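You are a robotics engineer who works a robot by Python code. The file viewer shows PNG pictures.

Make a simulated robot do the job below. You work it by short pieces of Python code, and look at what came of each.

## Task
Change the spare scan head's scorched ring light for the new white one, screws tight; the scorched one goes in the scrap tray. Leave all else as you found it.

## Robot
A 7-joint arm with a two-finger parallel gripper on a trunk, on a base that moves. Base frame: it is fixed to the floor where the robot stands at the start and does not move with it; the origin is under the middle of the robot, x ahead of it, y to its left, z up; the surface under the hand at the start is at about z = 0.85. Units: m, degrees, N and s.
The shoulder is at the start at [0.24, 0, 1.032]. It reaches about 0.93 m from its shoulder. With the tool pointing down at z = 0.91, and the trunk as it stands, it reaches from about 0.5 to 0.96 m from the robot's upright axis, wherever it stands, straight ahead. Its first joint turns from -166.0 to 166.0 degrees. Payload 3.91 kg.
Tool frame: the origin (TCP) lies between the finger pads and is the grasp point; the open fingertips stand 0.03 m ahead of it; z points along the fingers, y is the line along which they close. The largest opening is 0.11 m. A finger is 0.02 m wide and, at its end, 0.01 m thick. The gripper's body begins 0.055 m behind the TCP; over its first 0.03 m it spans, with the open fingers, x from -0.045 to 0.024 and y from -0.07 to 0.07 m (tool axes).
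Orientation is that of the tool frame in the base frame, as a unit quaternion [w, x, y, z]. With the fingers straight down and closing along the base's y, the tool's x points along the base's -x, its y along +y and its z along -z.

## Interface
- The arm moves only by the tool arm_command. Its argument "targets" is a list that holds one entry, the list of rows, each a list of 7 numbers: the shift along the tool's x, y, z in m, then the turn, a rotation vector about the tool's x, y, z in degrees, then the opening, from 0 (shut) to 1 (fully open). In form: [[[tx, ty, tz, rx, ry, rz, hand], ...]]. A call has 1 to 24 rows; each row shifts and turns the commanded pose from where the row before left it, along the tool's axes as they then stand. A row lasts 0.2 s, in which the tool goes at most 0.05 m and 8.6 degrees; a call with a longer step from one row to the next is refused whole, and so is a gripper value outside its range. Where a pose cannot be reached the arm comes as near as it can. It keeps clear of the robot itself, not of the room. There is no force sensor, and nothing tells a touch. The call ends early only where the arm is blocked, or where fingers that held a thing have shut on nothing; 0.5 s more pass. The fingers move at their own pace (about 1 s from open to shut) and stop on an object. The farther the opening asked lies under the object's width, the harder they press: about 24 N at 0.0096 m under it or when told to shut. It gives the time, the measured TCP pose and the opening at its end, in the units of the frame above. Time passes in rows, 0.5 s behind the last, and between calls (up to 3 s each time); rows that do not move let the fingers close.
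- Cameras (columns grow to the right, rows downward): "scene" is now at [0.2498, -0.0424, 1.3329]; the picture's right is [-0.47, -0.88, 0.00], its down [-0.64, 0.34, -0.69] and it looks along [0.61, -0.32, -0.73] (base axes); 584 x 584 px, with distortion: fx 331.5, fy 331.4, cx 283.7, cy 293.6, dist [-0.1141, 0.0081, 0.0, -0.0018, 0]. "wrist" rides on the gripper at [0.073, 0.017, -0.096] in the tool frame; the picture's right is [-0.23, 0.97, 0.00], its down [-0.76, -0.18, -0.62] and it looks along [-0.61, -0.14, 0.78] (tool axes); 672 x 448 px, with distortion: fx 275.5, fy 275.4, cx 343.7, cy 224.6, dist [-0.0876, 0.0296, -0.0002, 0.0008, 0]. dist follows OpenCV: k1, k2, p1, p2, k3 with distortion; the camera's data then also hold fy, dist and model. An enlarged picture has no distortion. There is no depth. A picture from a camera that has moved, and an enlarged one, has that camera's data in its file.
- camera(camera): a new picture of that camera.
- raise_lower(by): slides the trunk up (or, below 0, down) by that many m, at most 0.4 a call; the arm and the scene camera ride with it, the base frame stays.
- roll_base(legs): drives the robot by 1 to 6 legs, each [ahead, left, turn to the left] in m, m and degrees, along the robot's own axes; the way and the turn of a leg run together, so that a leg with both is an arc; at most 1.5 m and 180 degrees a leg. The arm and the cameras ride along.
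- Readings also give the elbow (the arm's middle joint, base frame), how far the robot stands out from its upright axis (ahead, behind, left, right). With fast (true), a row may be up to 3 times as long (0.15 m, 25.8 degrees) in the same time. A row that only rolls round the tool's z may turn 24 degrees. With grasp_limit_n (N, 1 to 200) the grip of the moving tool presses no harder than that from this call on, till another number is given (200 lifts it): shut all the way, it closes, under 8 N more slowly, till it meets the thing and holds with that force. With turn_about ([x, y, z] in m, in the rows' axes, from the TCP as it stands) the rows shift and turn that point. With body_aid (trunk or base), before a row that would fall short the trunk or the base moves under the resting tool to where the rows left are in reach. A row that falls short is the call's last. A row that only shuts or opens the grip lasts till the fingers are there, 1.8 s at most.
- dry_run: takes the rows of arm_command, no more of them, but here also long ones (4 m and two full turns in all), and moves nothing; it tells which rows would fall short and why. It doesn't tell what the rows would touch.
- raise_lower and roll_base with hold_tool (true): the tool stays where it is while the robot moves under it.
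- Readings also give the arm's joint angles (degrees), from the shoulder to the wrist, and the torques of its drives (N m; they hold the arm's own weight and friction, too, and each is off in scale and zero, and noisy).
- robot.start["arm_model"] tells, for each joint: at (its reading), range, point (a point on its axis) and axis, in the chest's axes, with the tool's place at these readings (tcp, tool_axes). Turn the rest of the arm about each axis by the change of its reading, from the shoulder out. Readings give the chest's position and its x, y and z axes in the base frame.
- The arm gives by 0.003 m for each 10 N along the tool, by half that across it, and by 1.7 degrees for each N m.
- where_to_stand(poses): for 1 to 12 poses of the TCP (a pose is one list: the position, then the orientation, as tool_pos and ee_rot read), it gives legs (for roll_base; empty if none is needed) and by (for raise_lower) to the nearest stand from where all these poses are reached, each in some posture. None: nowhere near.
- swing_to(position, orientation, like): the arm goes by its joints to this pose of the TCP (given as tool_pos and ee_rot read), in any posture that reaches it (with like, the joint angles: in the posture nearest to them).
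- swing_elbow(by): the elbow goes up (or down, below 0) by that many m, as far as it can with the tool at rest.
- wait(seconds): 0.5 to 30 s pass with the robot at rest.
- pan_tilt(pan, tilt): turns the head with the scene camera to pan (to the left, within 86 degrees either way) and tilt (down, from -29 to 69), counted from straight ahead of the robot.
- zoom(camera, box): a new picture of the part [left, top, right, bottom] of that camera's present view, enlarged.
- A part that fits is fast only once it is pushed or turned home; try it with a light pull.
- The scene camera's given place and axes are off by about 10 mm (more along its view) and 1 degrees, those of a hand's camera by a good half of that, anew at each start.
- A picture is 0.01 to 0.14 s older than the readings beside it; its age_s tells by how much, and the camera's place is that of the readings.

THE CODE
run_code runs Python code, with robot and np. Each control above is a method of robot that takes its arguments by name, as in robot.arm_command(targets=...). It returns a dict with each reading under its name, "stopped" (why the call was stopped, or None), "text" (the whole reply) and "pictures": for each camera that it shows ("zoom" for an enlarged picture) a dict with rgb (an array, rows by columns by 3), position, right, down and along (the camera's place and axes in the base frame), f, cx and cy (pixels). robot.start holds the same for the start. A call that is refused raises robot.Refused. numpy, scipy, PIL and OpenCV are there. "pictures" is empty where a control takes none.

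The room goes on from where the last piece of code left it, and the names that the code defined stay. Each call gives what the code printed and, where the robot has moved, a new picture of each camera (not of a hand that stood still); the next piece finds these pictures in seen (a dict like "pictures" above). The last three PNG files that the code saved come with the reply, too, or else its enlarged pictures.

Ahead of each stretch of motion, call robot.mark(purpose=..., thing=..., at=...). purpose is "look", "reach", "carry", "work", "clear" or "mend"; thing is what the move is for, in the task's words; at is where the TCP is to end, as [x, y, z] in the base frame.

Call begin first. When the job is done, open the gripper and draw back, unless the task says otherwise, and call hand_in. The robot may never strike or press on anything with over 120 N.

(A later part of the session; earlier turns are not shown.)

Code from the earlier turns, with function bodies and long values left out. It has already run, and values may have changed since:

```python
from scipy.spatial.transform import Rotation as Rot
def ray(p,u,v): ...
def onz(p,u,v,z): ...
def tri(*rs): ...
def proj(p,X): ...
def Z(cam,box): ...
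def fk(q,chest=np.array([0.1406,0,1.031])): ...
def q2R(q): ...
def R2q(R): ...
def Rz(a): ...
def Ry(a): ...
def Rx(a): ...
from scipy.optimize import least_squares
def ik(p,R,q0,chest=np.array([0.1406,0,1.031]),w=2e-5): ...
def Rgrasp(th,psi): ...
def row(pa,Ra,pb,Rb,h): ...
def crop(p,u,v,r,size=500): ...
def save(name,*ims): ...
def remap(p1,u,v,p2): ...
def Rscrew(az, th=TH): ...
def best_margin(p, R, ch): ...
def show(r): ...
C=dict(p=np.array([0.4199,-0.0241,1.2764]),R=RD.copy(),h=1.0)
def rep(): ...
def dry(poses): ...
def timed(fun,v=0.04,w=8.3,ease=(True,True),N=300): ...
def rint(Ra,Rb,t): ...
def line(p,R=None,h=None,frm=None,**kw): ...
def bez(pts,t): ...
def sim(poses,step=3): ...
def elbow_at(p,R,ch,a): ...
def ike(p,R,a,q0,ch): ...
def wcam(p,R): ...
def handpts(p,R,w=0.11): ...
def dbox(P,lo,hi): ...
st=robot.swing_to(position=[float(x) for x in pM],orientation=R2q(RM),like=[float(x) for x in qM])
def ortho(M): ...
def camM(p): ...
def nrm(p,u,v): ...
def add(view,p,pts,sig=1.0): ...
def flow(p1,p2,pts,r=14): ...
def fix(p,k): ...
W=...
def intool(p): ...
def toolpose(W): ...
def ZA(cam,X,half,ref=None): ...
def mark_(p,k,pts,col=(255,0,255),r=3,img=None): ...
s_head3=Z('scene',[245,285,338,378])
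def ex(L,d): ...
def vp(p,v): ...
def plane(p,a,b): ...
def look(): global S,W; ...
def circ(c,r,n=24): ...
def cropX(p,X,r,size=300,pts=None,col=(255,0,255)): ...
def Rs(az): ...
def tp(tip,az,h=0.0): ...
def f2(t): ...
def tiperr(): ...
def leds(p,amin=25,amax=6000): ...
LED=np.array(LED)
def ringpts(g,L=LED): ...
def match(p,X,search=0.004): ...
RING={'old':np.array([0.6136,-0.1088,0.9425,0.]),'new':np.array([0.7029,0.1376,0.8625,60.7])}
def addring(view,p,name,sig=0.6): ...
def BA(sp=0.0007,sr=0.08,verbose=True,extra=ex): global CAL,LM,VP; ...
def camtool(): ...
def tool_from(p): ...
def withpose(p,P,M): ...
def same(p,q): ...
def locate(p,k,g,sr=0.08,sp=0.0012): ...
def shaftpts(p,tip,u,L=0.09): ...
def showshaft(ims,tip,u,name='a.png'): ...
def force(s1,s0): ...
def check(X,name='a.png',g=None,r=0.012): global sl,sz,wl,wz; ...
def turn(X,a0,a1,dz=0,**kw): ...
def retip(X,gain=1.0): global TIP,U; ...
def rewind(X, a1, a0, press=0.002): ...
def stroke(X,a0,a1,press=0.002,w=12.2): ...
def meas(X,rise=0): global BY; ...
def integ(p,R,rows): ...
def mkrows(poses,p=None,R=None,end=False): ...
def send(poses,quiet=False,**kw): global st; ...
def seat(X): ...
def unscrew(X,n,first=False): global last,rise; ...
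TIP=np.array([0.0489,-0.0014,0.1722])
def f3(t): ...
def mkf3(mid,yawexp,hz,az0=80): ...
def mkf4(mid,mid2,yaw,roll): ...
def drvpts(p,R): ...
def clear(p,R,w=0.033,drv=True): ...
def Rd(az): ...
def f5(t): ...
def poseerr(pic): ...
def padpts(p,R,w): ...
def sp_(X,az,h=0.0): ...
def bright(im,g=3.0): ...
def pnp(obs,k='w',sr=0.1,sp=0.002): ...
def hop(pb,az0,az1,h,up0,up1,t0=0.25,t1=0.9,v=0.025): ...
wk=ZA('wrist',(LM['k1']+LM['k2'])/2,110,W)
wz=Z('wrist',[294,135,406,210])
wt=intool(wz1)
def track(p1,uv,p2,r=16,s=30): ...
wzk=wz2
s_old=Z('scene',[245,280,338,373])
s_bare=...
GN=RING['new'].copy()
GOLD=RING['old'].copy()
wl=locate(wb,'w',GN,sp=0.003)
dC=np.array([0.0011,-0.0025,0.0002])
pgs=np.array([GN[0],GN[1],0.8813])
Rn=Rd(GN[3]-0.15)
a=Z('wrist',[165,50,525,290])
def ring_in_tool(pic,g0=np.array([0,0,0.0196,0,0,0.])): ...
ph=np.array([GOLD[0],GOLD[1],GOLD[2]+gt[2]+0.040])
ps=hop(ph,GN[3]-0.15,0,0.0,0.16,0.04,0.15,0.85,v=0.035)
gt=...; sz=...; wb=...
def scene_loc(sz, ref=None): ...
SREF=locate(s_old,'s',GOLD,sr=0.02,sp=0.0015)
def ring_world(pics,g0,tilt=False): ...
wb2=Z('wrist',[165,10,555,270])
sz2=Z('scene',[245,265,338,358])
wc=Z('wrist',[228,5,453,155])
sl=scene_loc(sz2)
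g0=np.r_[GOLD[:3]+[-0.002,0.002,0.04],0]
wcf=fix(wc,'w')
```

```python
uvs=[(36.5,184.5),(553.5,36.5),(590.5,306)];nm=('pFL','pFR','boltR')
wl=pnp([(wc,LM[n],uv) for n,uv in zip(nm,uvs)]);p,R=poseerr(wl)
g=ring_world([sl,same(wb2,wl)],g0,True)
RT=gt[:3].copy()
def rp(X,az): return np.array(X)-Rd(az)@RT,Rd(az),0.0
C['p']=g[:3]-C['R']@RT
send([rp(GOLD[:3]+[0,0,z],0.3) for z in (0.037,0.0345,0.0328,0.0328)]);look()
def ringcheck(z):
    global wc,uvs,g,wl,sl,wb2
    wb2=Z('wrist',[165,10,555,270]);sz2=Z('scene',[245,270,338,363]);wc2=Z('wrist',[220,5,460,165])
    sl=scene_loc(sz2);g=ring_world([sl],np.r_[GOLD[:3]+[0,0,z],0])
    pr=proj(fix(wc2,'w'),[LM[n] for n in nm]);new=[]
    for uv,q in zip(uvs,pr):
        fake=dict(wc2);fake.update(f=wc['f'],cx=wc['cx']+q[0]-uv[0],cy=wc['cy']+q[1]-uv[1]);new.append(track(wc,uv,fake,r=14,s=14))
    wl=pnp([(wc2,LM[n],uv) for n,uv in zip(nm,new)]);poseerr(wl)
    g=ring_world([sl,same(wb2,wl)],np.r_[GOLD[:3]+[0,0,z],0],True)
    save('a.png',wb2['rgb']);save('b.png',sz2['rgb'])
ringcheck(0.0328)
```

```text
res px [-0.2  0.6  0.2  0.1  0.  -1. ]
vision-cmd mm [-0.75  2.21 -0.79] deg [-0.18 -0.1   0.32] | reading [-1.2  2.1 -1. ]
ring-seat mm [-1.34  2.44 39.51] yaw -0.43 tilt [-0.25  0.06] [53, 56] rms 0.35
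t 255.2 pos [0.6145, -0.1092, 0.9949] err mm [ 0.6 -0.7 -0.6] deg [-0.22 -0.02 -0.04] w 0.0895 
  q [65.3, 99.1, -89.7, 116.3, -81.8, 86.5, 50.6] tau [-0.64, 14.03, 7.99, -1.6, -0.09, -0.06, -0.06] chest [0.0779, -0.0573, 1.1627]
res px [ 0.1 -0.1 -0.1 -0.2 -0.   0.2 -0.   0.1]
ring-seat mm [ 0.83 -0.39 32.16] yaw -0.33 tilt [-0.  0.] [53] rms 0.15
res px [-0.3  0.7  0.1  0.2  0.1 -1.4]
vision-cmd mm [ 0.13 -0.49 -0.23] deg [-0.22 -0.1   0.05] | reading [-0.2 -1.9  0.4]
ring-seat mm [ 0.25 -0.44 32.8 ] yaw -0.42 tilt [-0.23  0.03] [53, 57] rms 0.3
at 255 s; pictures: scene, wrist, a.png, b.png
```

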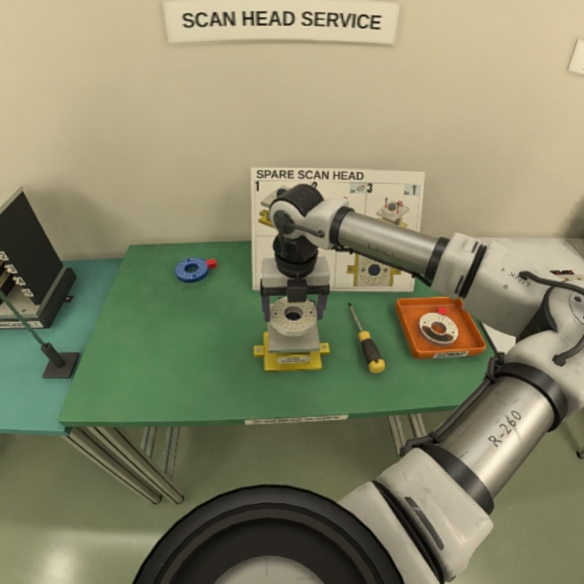

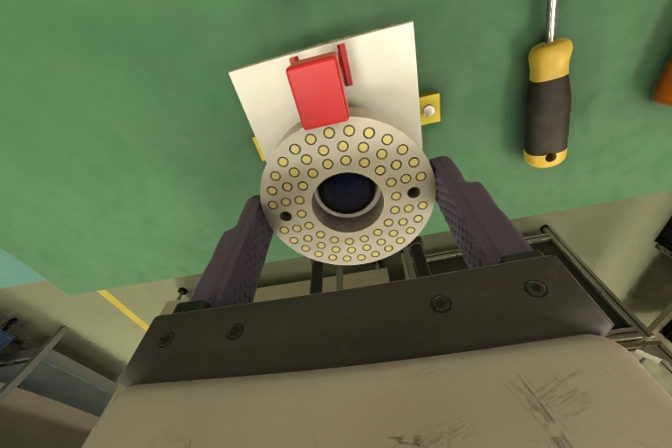

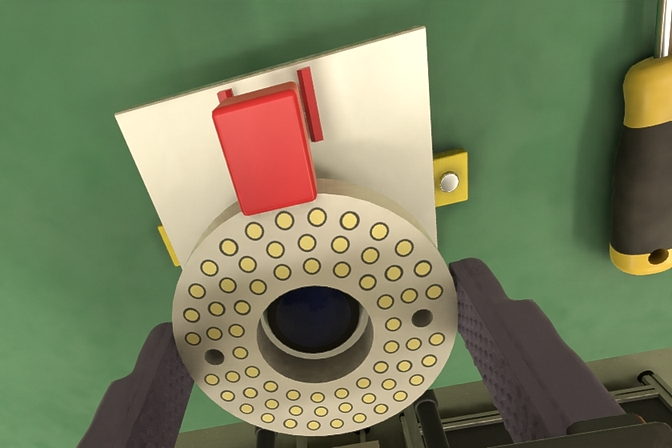

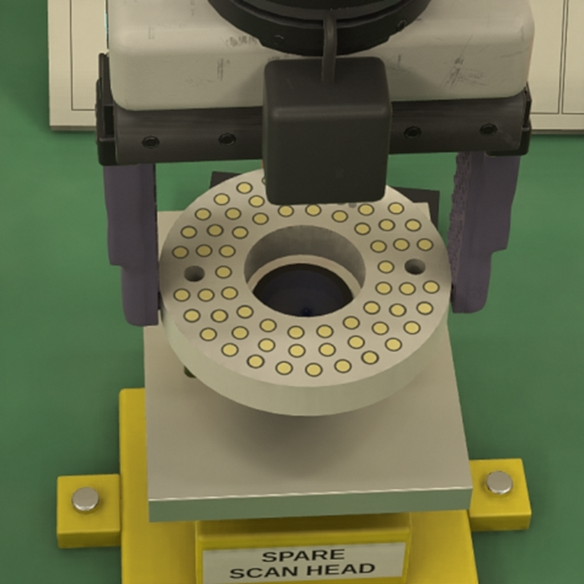

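```python
freeR=st
C['p']=C['p']+np.array([0.0002,-0.0003,0]);C['R']=Rx(-0.2)@C['R']
send([rp(GOLD[:3]+[0,0,z],0.7) for z in (0.031,0.028,0.024,0.019,0.014,0.010,0.007,0.0045,0.002,0.0,-0.002,-0.0035,-0.0035)]);look()
TIPs=TIP;TIP=RT;print('F',force(st,freeR));ringcheck(0.0)
```

```text
t 258.0 pos [0.6138, -0.1083, 0.9638] err mm [-0.2  0.2  4.6] deg [ 0.12 -0.02  0.14] w 0.0896 
  q [65.1, 96.8, -93.3, 116.7, -85.4, 83.9, 50.4] tau [-0.02, 11.91, 5.82, -0.36, 0.1, -0.21, -0.08] chest [0.0774, -0.0573, 1.1628]
F [ 0.5636 -1.1797  6.3238]
res px [ 0.1 -0.1 -0.  -0.1  0.   0.2 -0.  -0. ]
ring-seat mm [ 0.2  -0.47 -0.06] yaw 0.1 tilt [ 0. -0.] [44] rms 0.12
code69:7: RuntimeWarning: invalid value encountered in scalar divide
  dx=0.5*(m[y,x-1]-m[y,x+1])/(m[y,x-1]-2*m[y,x]+m[y,x+1]);dy=0.5*(m[y-1,x]-m[y+1,x])/(m[y-1,x]-2*m[y,x]+m[y+1,x])
Traceback (most recent call last):
  File "code78", line 5, in <module>
    TIPs=TIP;TIP=RT;print('F',force(st,freeR));ringcheck(0.0)
                                               ~~~~~~~~~^^^^^
  File "code77", line 16, in ringcheck
    wl=pnp([(wc2,LM[n],uv) for n,uv in zip(nm,new)]);poseerr(wl)
  File "code63", line 7, in pnp
    s=least_squares(f,np.zeros(6),x_scale=1e-3);print('res px',(s.fun[:-6]*0.8).round(1));return cam(obs[0][0],s.x)
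ValueError: Residuals are not finite in the initial point.
at 258 s; pictures: scene, wrist, 442_zoom.png, 443_zoom.png, 444_zoom.png
```

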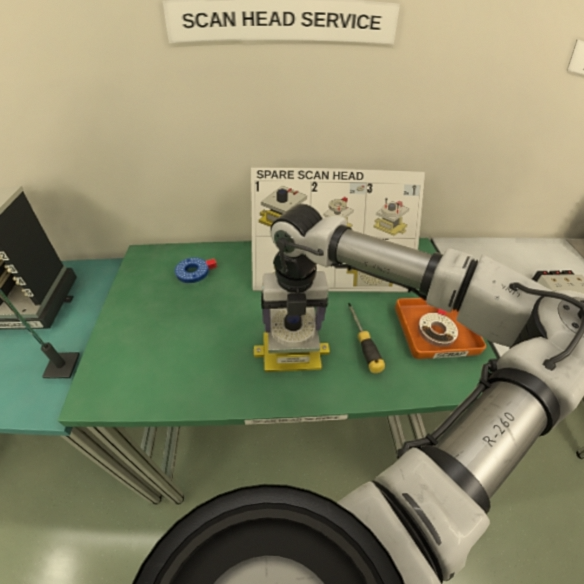

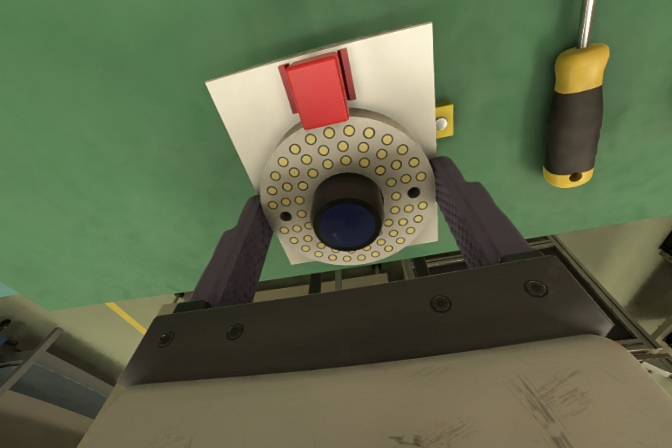

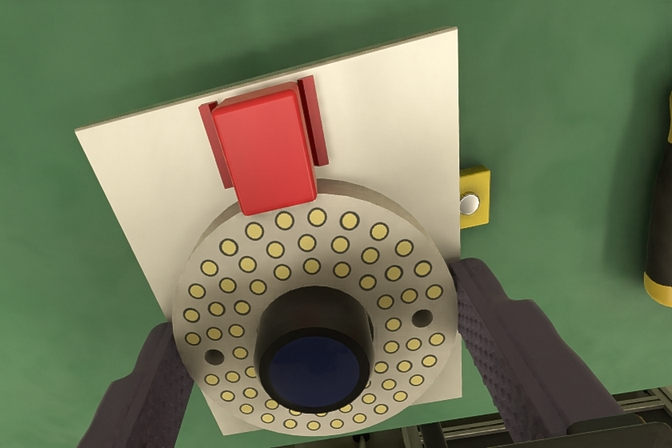

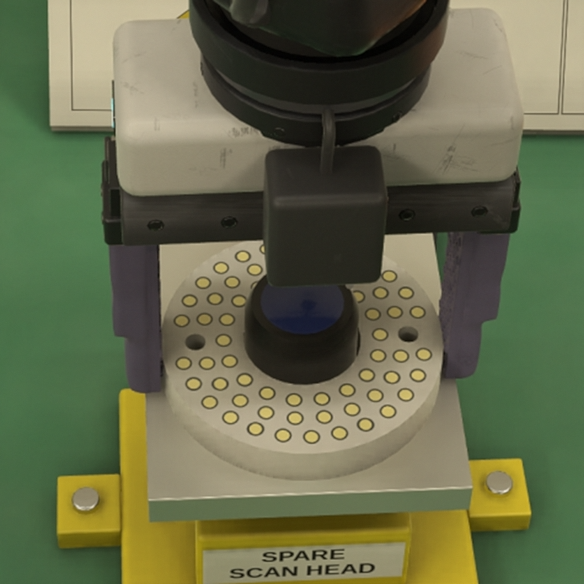

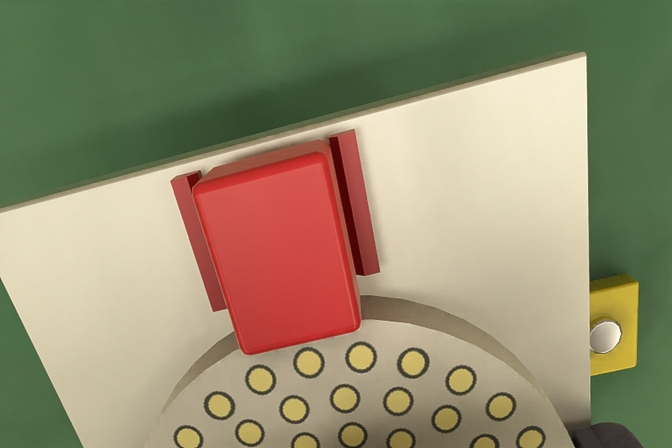

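```python
send([rp(GOLD[:3]+[-0.0001,0.0002,-0.001],0.7),rp(GOLD[:3]+[-0.0002,0.0005,-0.0003],0.7),rp(GOLD[:3]+[-0.0002,0.0005,-0.0003],0.7)]);look()
sz2=Z('scene',[245,270,338,363]);sl=scene_loc(sz2);g=ring_world([sl],np.r_[GOLD[:3],0]);print('F',force(st,freeR))
gt2=ring_in_tool(Z('wrist',[165,10,555,270]))
save('a.png',sz2['rgb'])
```

```text
t 258.7 pos [0.6138, -0.1083, 0.9637] err mm [ 0.  -0.3  1.3] deg [ 0.12 -0.02  0.14] w 0.0895 
  q [65.1, 96.8, -93.3, 116.8, -85.4, 83.9, 50.4] tau [0.0, 13.84, 7.78, -0.67, -0.02, -0.11, -0.05] chest [0.0778, -0.0573, 1.1626]
res px [ 0.1 -0.1 -0.  -0.2 -0.   0.2 -0.   0.1]
ring-seat mm [ 0.3  -0.48 -0.08] yaw 0.11 tilt [ 0. -0.] [45] rms 0.12
F [ 0.4492 -0.5069  0.6374]
ring in tool 50 [-0.78 -0.21 18.72] [ 0.06 -0.18  0.64] rms 0.16
at 259 s; pictures: scene, wrist, a.png
```

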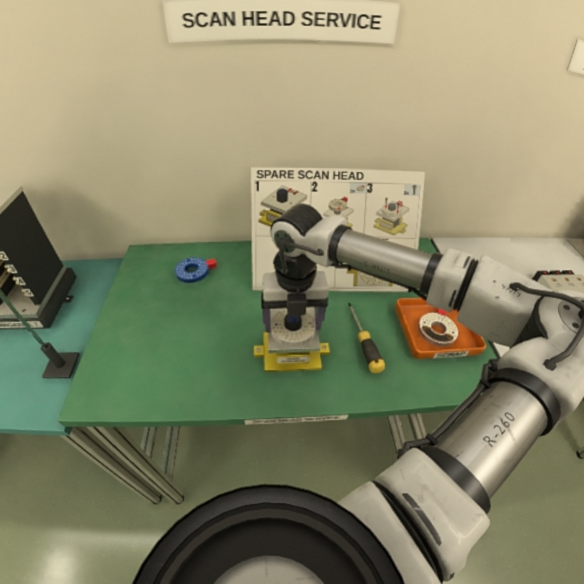

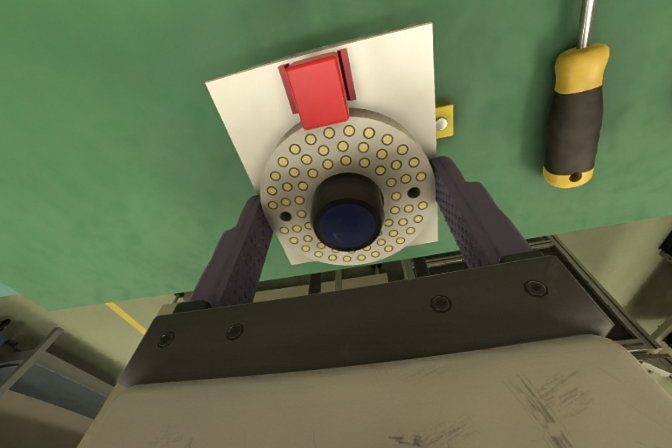

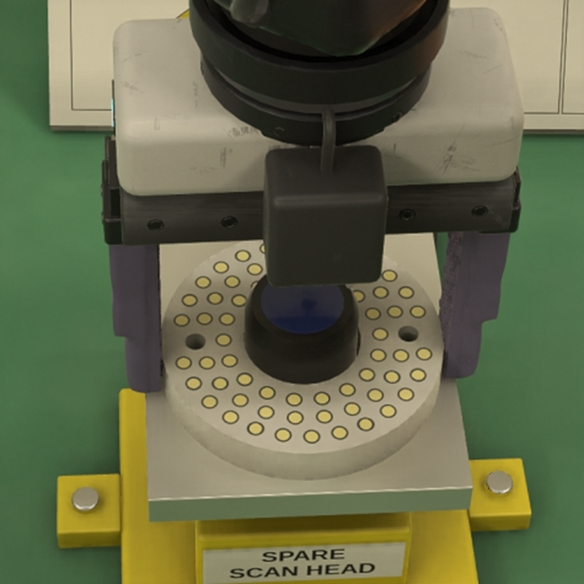

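```python
SREF=locate(s_head3,'s',GOLD,sr=0.02,sp=0.0015)
print('old ring unscrewed:');ring_world([scene_loc(s_old)],GOLD)
print('new ring now:');sl=scene_loc(sz2);g=ring_world([sl],GOLD)
sb=scene_loc(s_bare);HR=ringpts(GOLD,[[0,-0.034,-0.014]])[0];HL=ringpts(GOLD,[[0,0.034,-0.014]])[0]
save('a.png',*[cropX(sb,X,0.006,300,circ(X,0.003)) for X in(HL,HR)],*[cropX(sl,X+[0,0,0.014],0.006,300,circ(X+[0,0,0.014],0.003)) for X in(HL,HR)])
```

```text
old ring unscrewed:
res px [-0.   0.   0.   0.  -0.1 -0.1  0.1  0. ]
ring-seat mm [-0.05 -0.   -0.12] yaw -0.1 tilt [ 0. -0.] [30] rms 0.19
new ring now:
res px [ 0.1 -0.  -0.1 -0.1 -0.   0.   0.1  0.1]
ring-seat mm [ 0.19 -0.46 -0.15] yaw 0.11 tilt [ 0. -0.] [45] rms 0.12
res px [-0.   0.   0.1 -0.1 -0.1 -0.1  0.   0.2]
at 259 s; pictures: a.png
```

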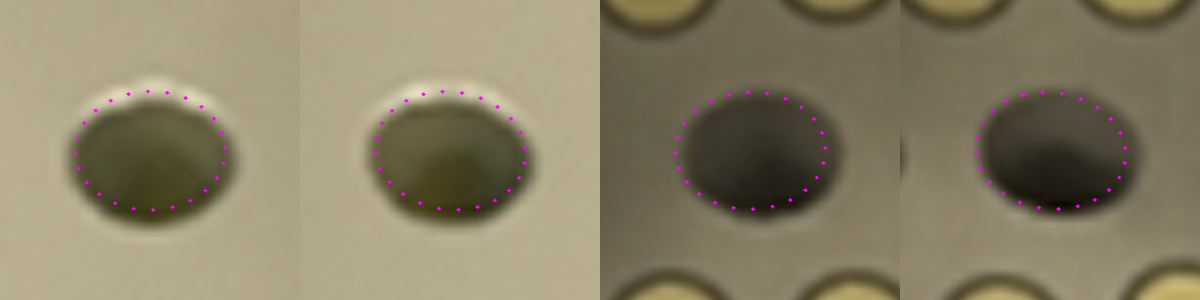

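```python
send([rp(GOLD[:3]+[-0.0003,0.0011,0.0],0.7)]*2);look()
sz2=Z('scene',[245,270,338,363]);sl=scene_loc(sz2);g=ring_world([sl],GOLD)
save('a.png',*[cropX(sl,X+[0,0,0.014],0.006,300,circ(X+[0,0,0.014],0.003)) for X in(HL,HR)])
```

```text
t 259.2 pos [0.614, -0.1075, 0.9618] err mm [ 0.4 -0.1 -0.9] deg [ 0.12 -0.02  0.14] w 0.0895 
  q [65.0, 96.8, -93.3, 116.8, -85.4, 83.9, 50.6] tau [-0.84, 13.68, 7.55, -1.08, 0.15, 0.1, -0.06] chest [0.0778, -0.0573, 1.1627]
res px [ 0.1 -0.  -0.  -0.  -0.1 -0.   0.   0. ]
ring-seat mm [ 0.19  0.47 -0.08] yaw 0.09 tilt [ 0. -0.] [45] rms 0.1
at 259 s; pictures: scene, wrist, a.png
```

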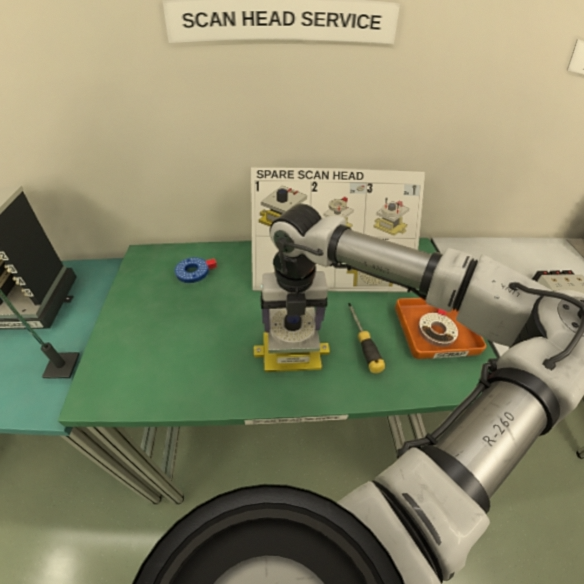

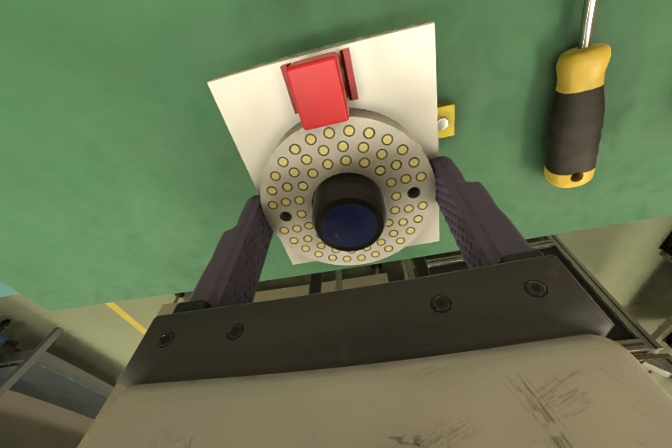

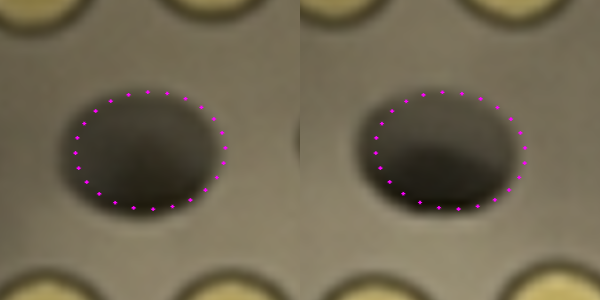

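```python
P_=rp(GOLD[:3]+[-0.0004,0.00055,0.0],0.7)
send([P_,P_,P_,(P_[0],P_[1],0.93)]);look()
sz2=Z('scene',[245,270,338,363]);sl=scene_loc(sz2);g=ring_world([sl],GOLD)
save('a.png',*[cropX(sl,X+[0,0,0.014],0.006,300,circ(X+[0,0,0.014],0.003)) for X in(HL,HR)])
wkl=fix(wzk,'w');save('b.png',mark_(wkl,None,[LM[k] for k in LM if k[0]=='k']))
```

```text
t 260.5 pos [0.6127, -0.1088, 0.9633] err mm [-0.9 -0.8  0.6] deg [ 0.12 -0.14  0.25] w 0.1023 
  q [65.1, 96.8, -93.3, 116.8, -85.4, 83.9, 50.4] tau [-0.47, 14.24, 7.68, -0.77, 0.01, 0.02, -0.05] chest [0.0778, -0.0573, 1.1627]
res px [ 0.1 -0.  -0.  -0.  -0.1  0.   0.  -0. ]
ring-seat mm [ 0.09 -0.45 -0.03] yaw 0.13 tilt [-0.  0.] [47] rms 0.11
at 261 s; pictures: scene, wrist, a.png, b.png
```

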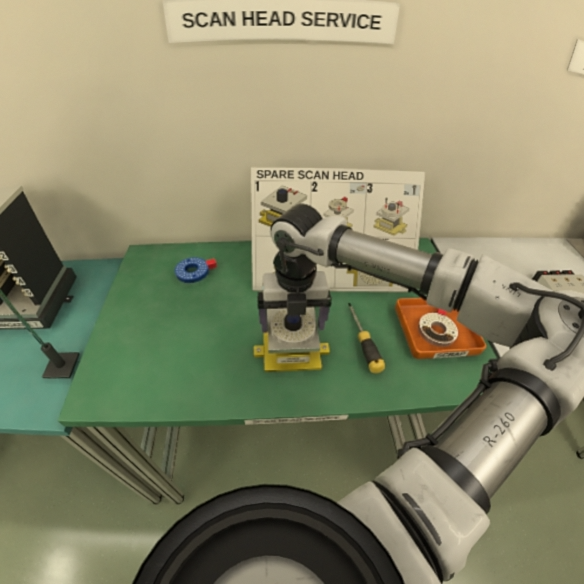

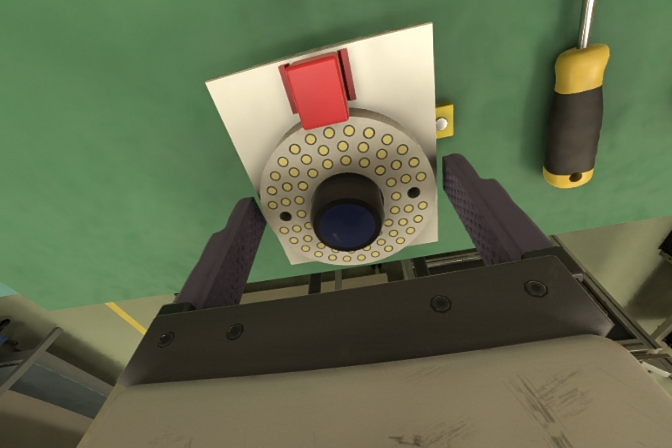

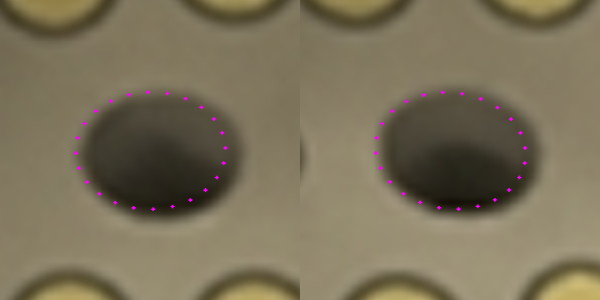

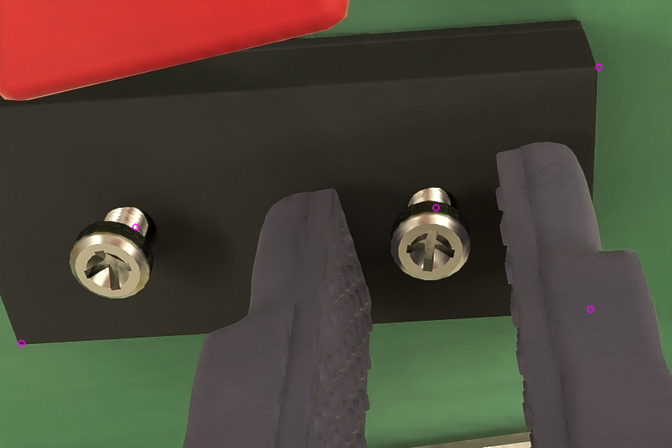

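```python
GNOW=g.copy();GNOW[2]=GOLD[2];K=LM['k2']
pk=np.array([K[0],K[1],0.918])
ps=hop(pk,0.7,180,0.19,0.085,0.16,0.12,0.8,v=0.03);ps=[(p,R,0.93 if i<2 else 0.19) for i,(p,R,h) in enumerate(ps)]
print(len(ps),np.array([clear(p,R,h*0.11,False)[:2] for p,R,h in ps]).round(3).T,dry(ps))
```

```text
27 [[0.005 0.004 0.008 0.013 0.019 0.024 0.029 0.033 0.037 0.04  0.043 0.045 0.046 0.046 0.045 0.044 0.041 0.038 0.033 0.029 0.027 0.027 0.03  0.036 0.039 0.032
  0.027]
 [0.188 0.191 0.193 0.195 0.199 0.199 0.192 0.185 0.18  0.175 0.171 0.164 0.152 0.142 0.132 0.125 0.118 0.114 0.111 0.109 0.11  0.112 0.109 0.091 0.076 0.068
  0.064]] every row is in reach
at 261 s; pictures: scene, wrist
```

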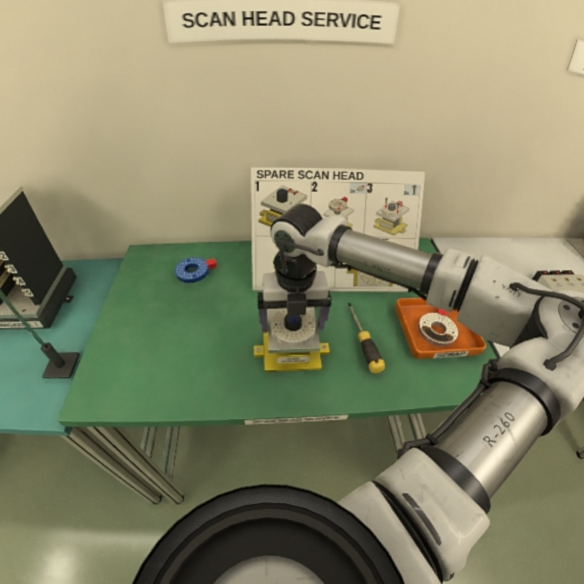

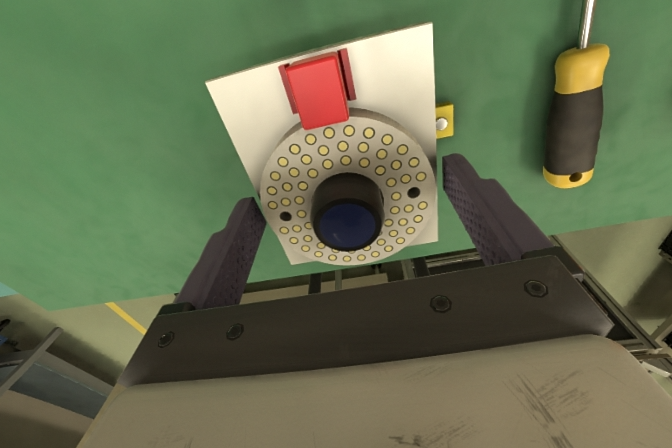

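```python
def hop(pb,az0,az1,h,up0,up1,t0=0.25,t1=0.9,v=0.025,w=8.3):
    pa=C['p'].copy();pb=np.array(pb)
    return timed(lambda t:(bez([pa,pa+[0,0,up0*0.55],pa+[0,0,up0],pb+[0,0,up1],pb+[0,0,up1*0.55],pb],t),Rd(az0+(az1-az0)*np.clip((t-t0)/(t1-t0),0,1)),h),v=v,w=w)
ps=hop(pk,0.7,180,0.19,0.09,0.16,0.13,0.8,v=0.025,w=11.5);ps=[(p,R,0.93 if i<4 else 0.19) for i,(p,R,h) in enumerate(ps)]
robot.mark(purpose='reach',thing='left screw',at=[float(K[0]),float(K[1]),0.902])
send(ps,fast=True);look()
wk2=ZA('wrist',(LM['k1']+LM['k2'])/2,110,W);wz2=Z('wrist',[294,135,406,210])
def trackp(p1,uv,p2,X,r=14,s=16):
    q=proj(fix(p2,'w'),X)[0];fake=dict(p2);fake.update(f=p1['f'],cx=p1['cx']+q[0]-uv[0],cy=p1['cy']+q[1]-uv[1]);return np.array(track(p1,uv,fake,r=r,s=s))
KREF=[(wk,'kNR',(90.5,155)),(wk,'kFR',(149,322.5)),(wk,'kNL',tuple(remap(wz,1201.5-672,40,wk)))]
wl=pnp([(wk2,LM[n],trackp(p_,uv,wk2,LM[n])) for p_,n,uv in KREF]);p,R=poseerr(wl)
save('a.png',bright(mark_(wl,None,np.vstack([circ(LM[k]+[0,0,0.012],0.004,12) for k in('k1','k2')]),r=1),1.3),bright(cropX(same(wz2,wl),K+[0,0,0.012],0.012,448,np.vstack([circ(K+[0,0,0.012],0.004),circ(K,0.0035)])),1.3))
```

```text
t 265.4 pos [0.7392, -0.1052, 0.9173] err mm [ 0.1  0.5 -0.7] deg [ 0.12 -0.03  0.03] w 0.0213 
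  q [49.5, 85.0, -91.4, 88.8, -94.9, 88.4, -140.6] tau [0.05, 17.6, 7.77, 0.9, -0.06, -0.09, -0.05] chest [0.079, -0.0568, 1.166]
res px [-0.1 -0.6  0.1  0.2 -0.   0.3]
vision-cmd mm [-1.23  1.47 -1.16] deg [0.08 0.04 0.  ] | reading [ 0.6  1.1 -1.3]
at 265 s; pictures: scene, wrist, a.png
```

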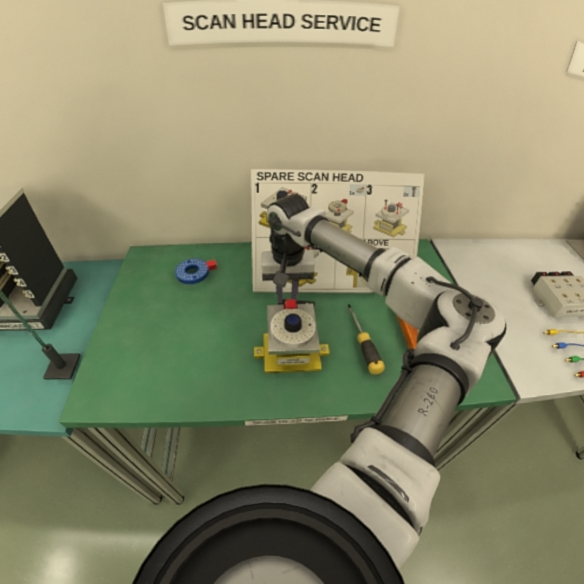

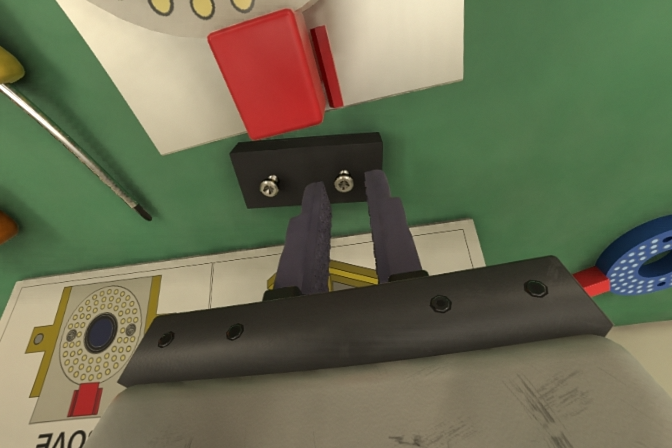

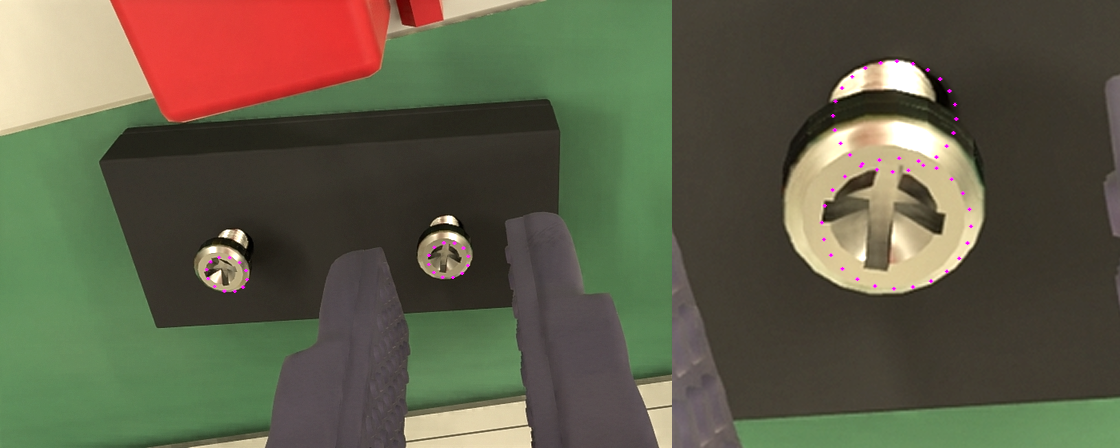

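```python
C['p']=C['p']+np.array([-0.0009,0.0009,-0.0006])
pgs=np.array([K[0]-0.0003,K[1]-0.0004,0.9012]);ps=line(pgs,Rd(180),v=0.009);send(ps+[ps[-1],(pgs,Rd(180),0.0)],grasp_limit_n=14)
w_c=Z('wrist',[294,135,406,210])
HL2=ringpts(GNOW,[[0,0.034,0]])[0];HR2=ringpts(GNOW,[[0,-0.034,0]])[0];ST=np.array([0,-0.0001,0.049])
robot.mark(purpose='carry',thing='left screw',at=list(map(float,HL2+[0,0,0.036])))
def fetch(H):
    pa=C['p'].copy();p1=pa+[0,0,0.018];pb=sp_(H+[0,0,0.004],90)[0]
    ps=[(pa+[0,0,z],Rd(180),0.0) for z in(0.003,0.009,0.018)]
    ps+=timed(lambda t:(bez([p1,p1+[0,0,0.08],p1+[0,0,0.16],pb+[0,0,0.065],pb+[0,0,0.035],pb],t),Rd(180-90*np.clip((t-0.22)/0.65,0,1)),0.0),v=0.025,ease=(False,True))
    print(len(ps),round(min(dbox(np.array([p+R@ST]),[0.595,-0.128,0.9],[0.685,-0.09,0.962]) for p,R,h in ps),4))
    send(ps+[ps[-1]])
def hover(H,ztip=0.049):
    global wl,sl,wz,wt
    look();wb=ZA('wrist',GNOW[:3],135,W);wl=locate(wb,'w',GNOW,sp=0.003,sr=0.15);p,R=poseerr(wl)
    wz=Z('wrist',[294,135,406,210]);sz=Z('scene',[245,270,338,363]);sl=locate(sz,'s',GNOW,sr=0.02,sp=0.002)
    X=p+R@ST;print('tip-hole',((X-H)*1e3).round(2));wt=same(wz,wl)
    model=np.vstack([circ(X,0.0026),circ(X+[0,0,0.0005],0.003),circ(p+R@(ST-[0,0,0.024]),0.004)])
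    save('a.png',cropX(wt,X+[0,0,0.008],0.014,560,model),cropX(wt,H,0.007,560,circ(H,0.0033)),cropX(sl,H,0.012,560,np.vstack([circ(H,0.0033),circ(X,0.003,12)])))
    return p,R
if abs(st['width']-0.010)<0.001:
    fetch(HL2);p,R=hover(HL2);save('b.png',w_c['rgb'],wz['rgb'])
```

```text
t 267.1 pos [0.7391, -0.1077, 0.903] err mm [ 0.3 -1.6  1.8] deg [ 0.12 -0.03  0.03] w 0.0097 
  q [49.5, 84.0, -92.6, 88.2, -95.9, 87.2, -141.1] tau [-0.36, 17.84, 7.84, 0.71, 0.02, 0.01, -0.06] chest [0.0791, -0.0568, 1.166]
19 0.0152
t 271.3 pos [0.6136, -0.0761, 0.9991] err mm [ 0.4 -1.3  2.3] deg [ 0.17 -0.03  0.36] w 0.0096 
  q [61.4, 93.8, -86.7, 116.9, -84.9, 90.9, -34.6] tau [-0.81, 13.89, 7.69, -1.01, -0.02, -0.01, -0.06] chest [0.0791, -0.0568, 1.1663]
vision-cmd mm [ 0.51 -1.15  1.21] deg [ 0.38 -0.17  0.31] | reading [-0.4 -0.8  1.8]
tip-hole [ 0.67 -0.82  5.19]
at 271 s; pictures: scene, wrist, a.png, b.png
```

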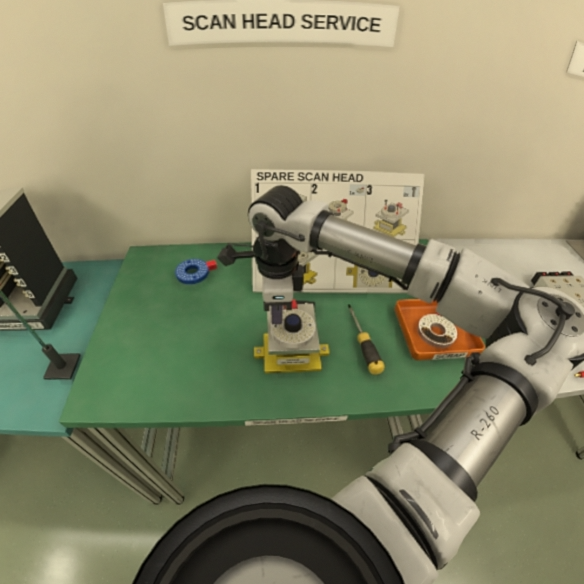

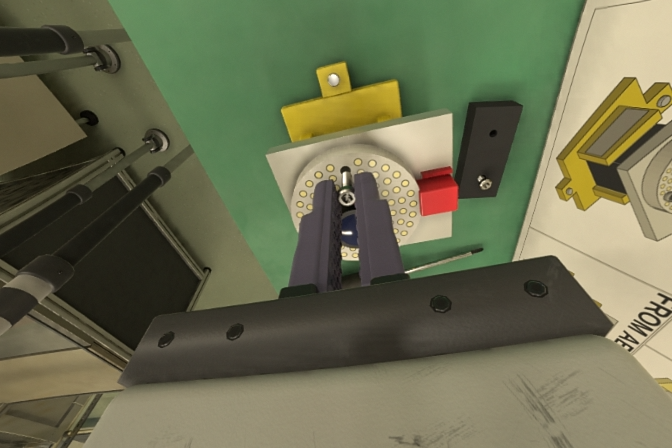

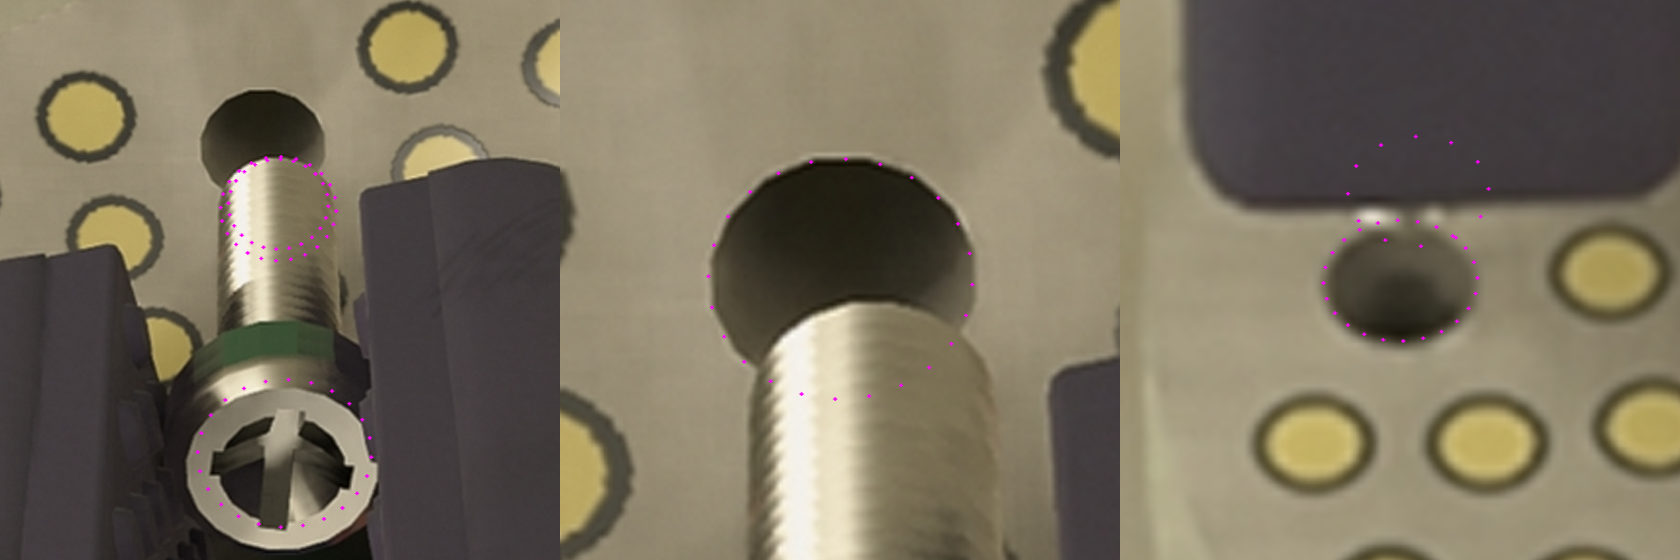

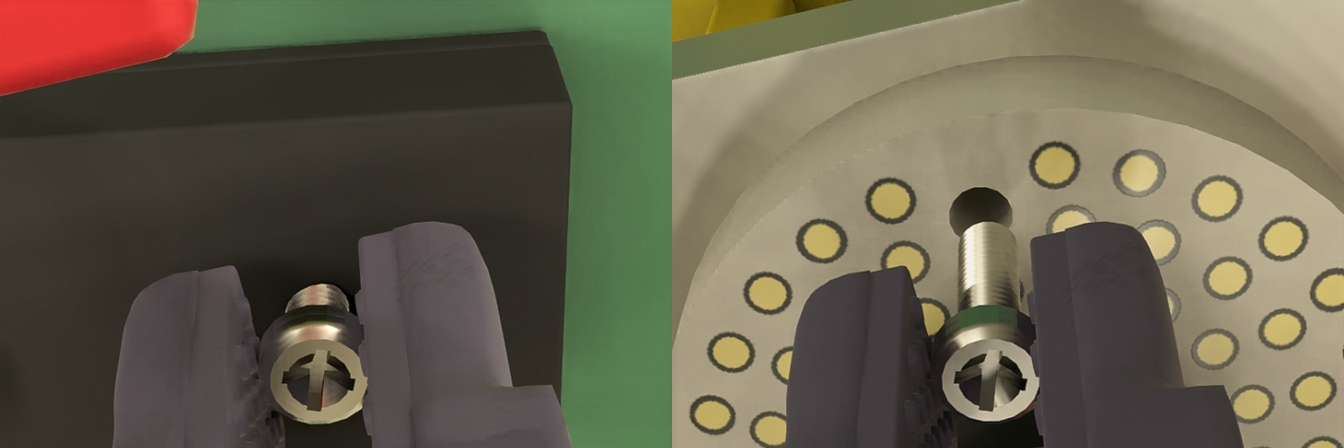

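```python
ST=np.array([0.00055,-0.0001,0.048]);H=HL2
C['p']=p+R@ST-C['R']@ST
send([sp_(H+[0,0,z],90) for z in (0.0035,0.0015,0.0008)]);p,R=hover(H)
```

```text
t 272.0 pos [0.6131, -0.0752, 0.9934] err mm [-0.1  0.1  0.8] deg [ 0.17 -0.03  0.36] w 0.0096 
  q [61.3, 93.5, -87.3, 117.1, -85.5, 90.5, -34.4] tau [-0.64, 14.12, 7.43, -0.91, -0.05, -0.07, -0.04] chest [0.0791, -0.0568, 1.1661]
vision-cmd mm [ 0.02  0.41 -0.15] deg [ 0.47 -0.03  0.35] | reading [-1.5 -0.4 -0.4]
tip-hole [0.01 0.83 0.65]
at 272 s; pictures: scene, wrist, a.png
```

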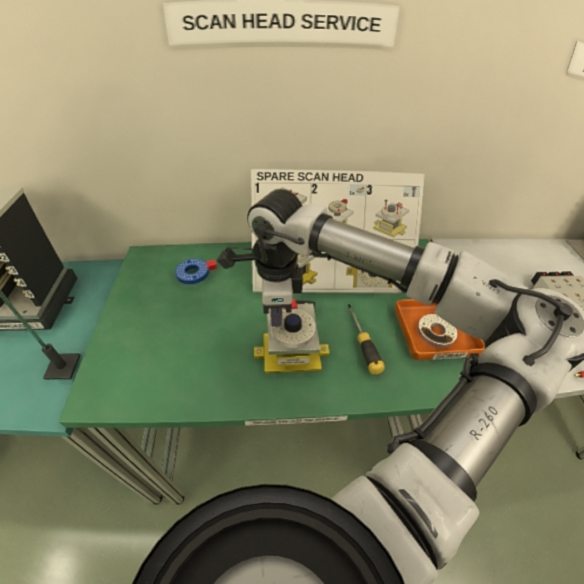

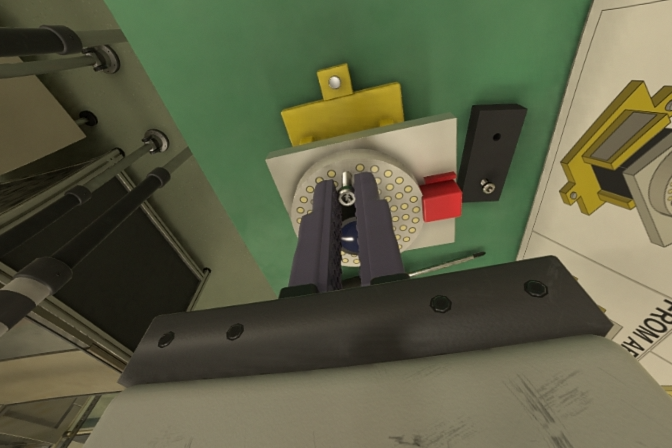

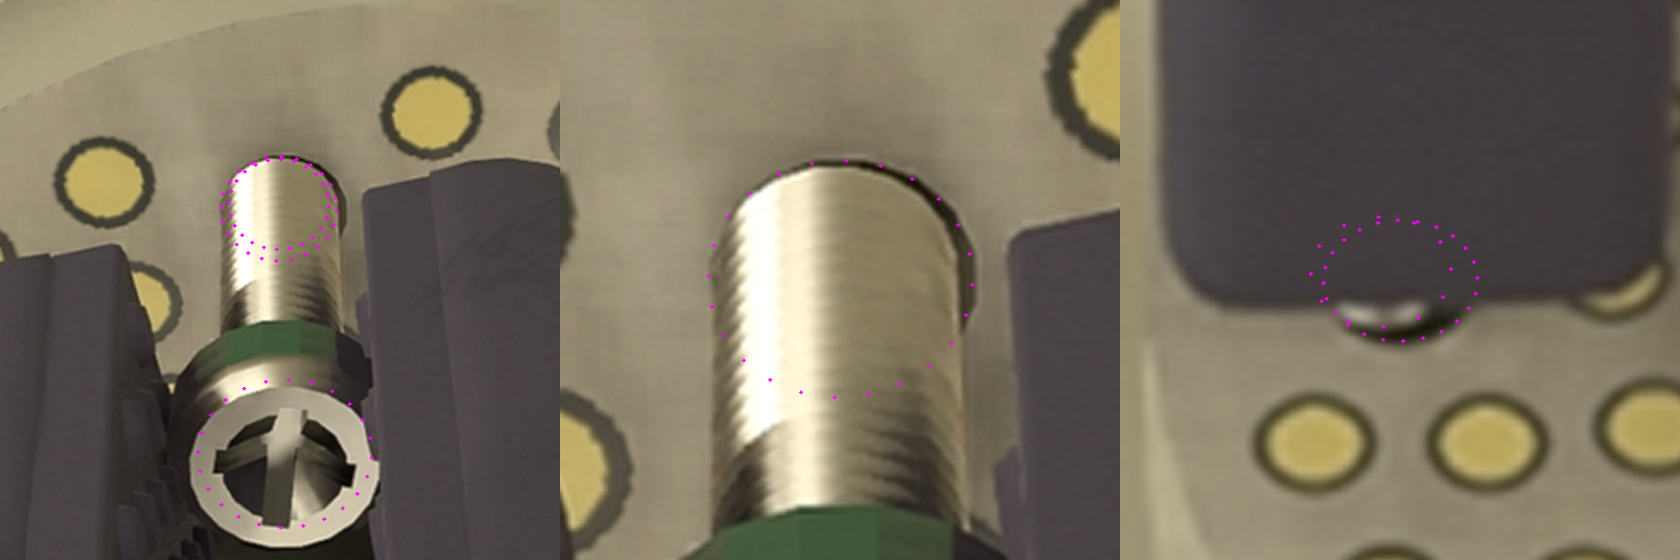

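```python
wz_a=wz
send([sp_(H+[0,-0.0003,z],90) for z in (0.0003,-0.0007,-0.002,-0.0035)]);p,R=hover(H)
sh=np.array(track(wz_a,(318,380),wz,r=35,s=25))-(318,380);print('head shift px',sh)
```

```text
t 273.0 pos [0.6138, -0.077, 0.9889] err mm [ 0.6 -1.4  0.6] deg [ 0.17 -0.19  0.36] w 0.0096 
  q [61.4, 93.2, -87.8, 117.2, -86.0, 90.2, -34.5] tau [-0.72, 13.84, 7.56, -0.48, -0.01, -0.07, -0.02] chest [0.0791, -0.0568, 1.1661]
vision-cmd mm [ 0.07 -0.08  0.1 ] deg [ 0.38 -0.16  0.36] | reading [-0.4 -0.4 -0.3]
tip-hole [ 0.15 -0.04 -3.41]
head shift px [-0.005  -0.0035]
at 273 s; pictures: scene, wrist, a.png
```

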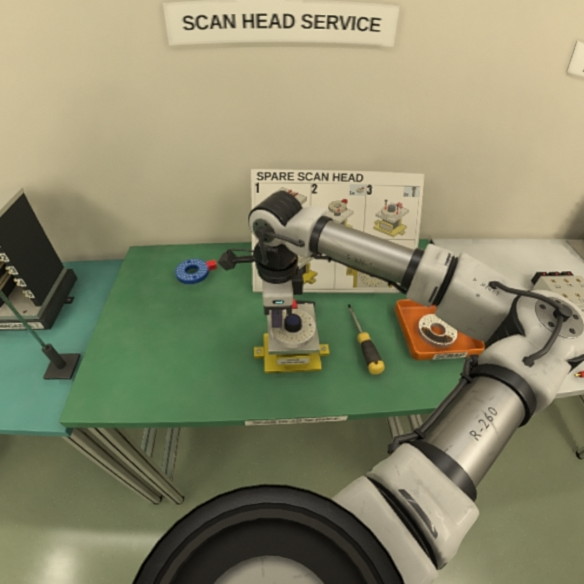

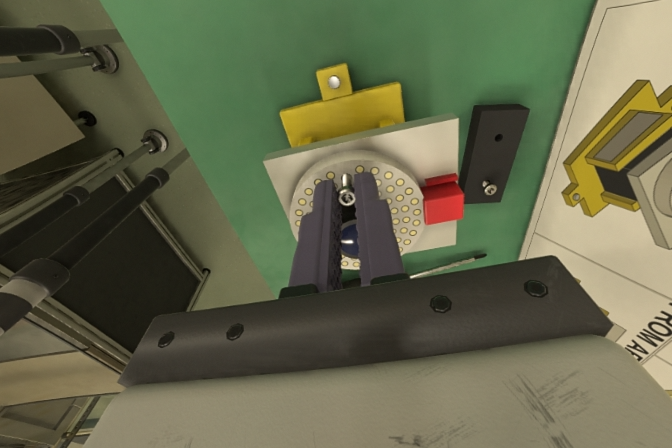

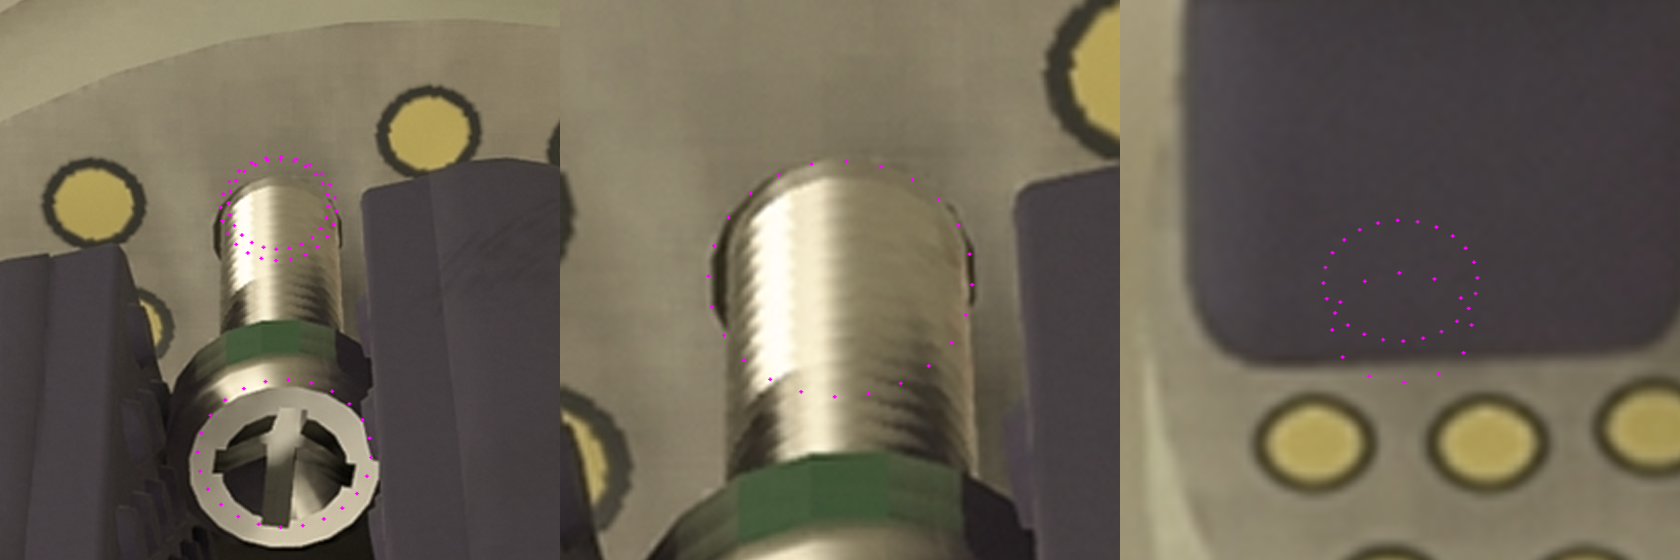

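```python
send([sp_(H+[-0.0001,0.0001,z],90) for z in (-0.006,-0.0095,-0.0125,-0.014,-0.0149)]);p,R=hover(H);wz_b=wz
print('head shift px',np.array(track(wz_a,(318,380),wz,r=35,s=25))-(318,380))
robot.mark(purpose='clear',thing='left screw',at=list(map(float,C['p']+[0,0,0.05])))
send([(C['p'],C['R'],0.19)]);look();wz_c=Z('wrist',[294,135,406,210])
print('head shift px',np.array(track(wz_a,(318,380),wz_c,r=35,s=25))-(318,380))
sz2=Z('scene',[245,270,338,363]);sl=scene_loc(sz2);g=ring_world([sl],GOLD)
save('a.png',wz_b['rgb'],wz_c['rgb'])
```

```text
t 274.4 pos [0.6132, -0.0766, 0.9767] err mm [ 0.1 -1.4 -0.2] deg [ 0.17 -0.19  0.36] w 0.0097 
  q [61.4, 92.4, -89.2, 117.4, -87.4, 89.3, -34.3] tau [-0.44, 14.41, 7.49, -0.73, 0.16, 0.0, -0.09] chest [0.0793, -0.0569, 1.1661]
vision-cmd mm [ 0.05  0.11 -1.16] deg [ 0.33 -0.25  0.42] | reading [-0.2 -0.9 -1.7]
tip-hole [  0.11   0.51 -16.07]
head shift px [ 0.3283 -1.5884]
t 275.2 pos [0.6131, -0.0765, 0.9767] err mm [ 0.  -1.3 -0.2] deg [ 0.17 -0.19  0.36] w 0.0208 
  q [61.4, 92.4, -89.2, 117.4, -87.4, 89.3, -34.3] tau [-0.33, 14.1, 7.57, -0.61, 0.01, -0.03, -0.02] chest [0.0791, -0.0568, 1.1661]
head shift px [ 1.9515 -1.0138]
res px [ 0.1 -0.   0.1 -0.2 -0.1 -0.  -0.   0.3]
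ring-seat mm [ 0.06 -0.43 -0.05] yaw 0.11 tilt [-0. -0.] [38] rms 0.16
at 275 s; pictures: scene, wrist, a.png
```

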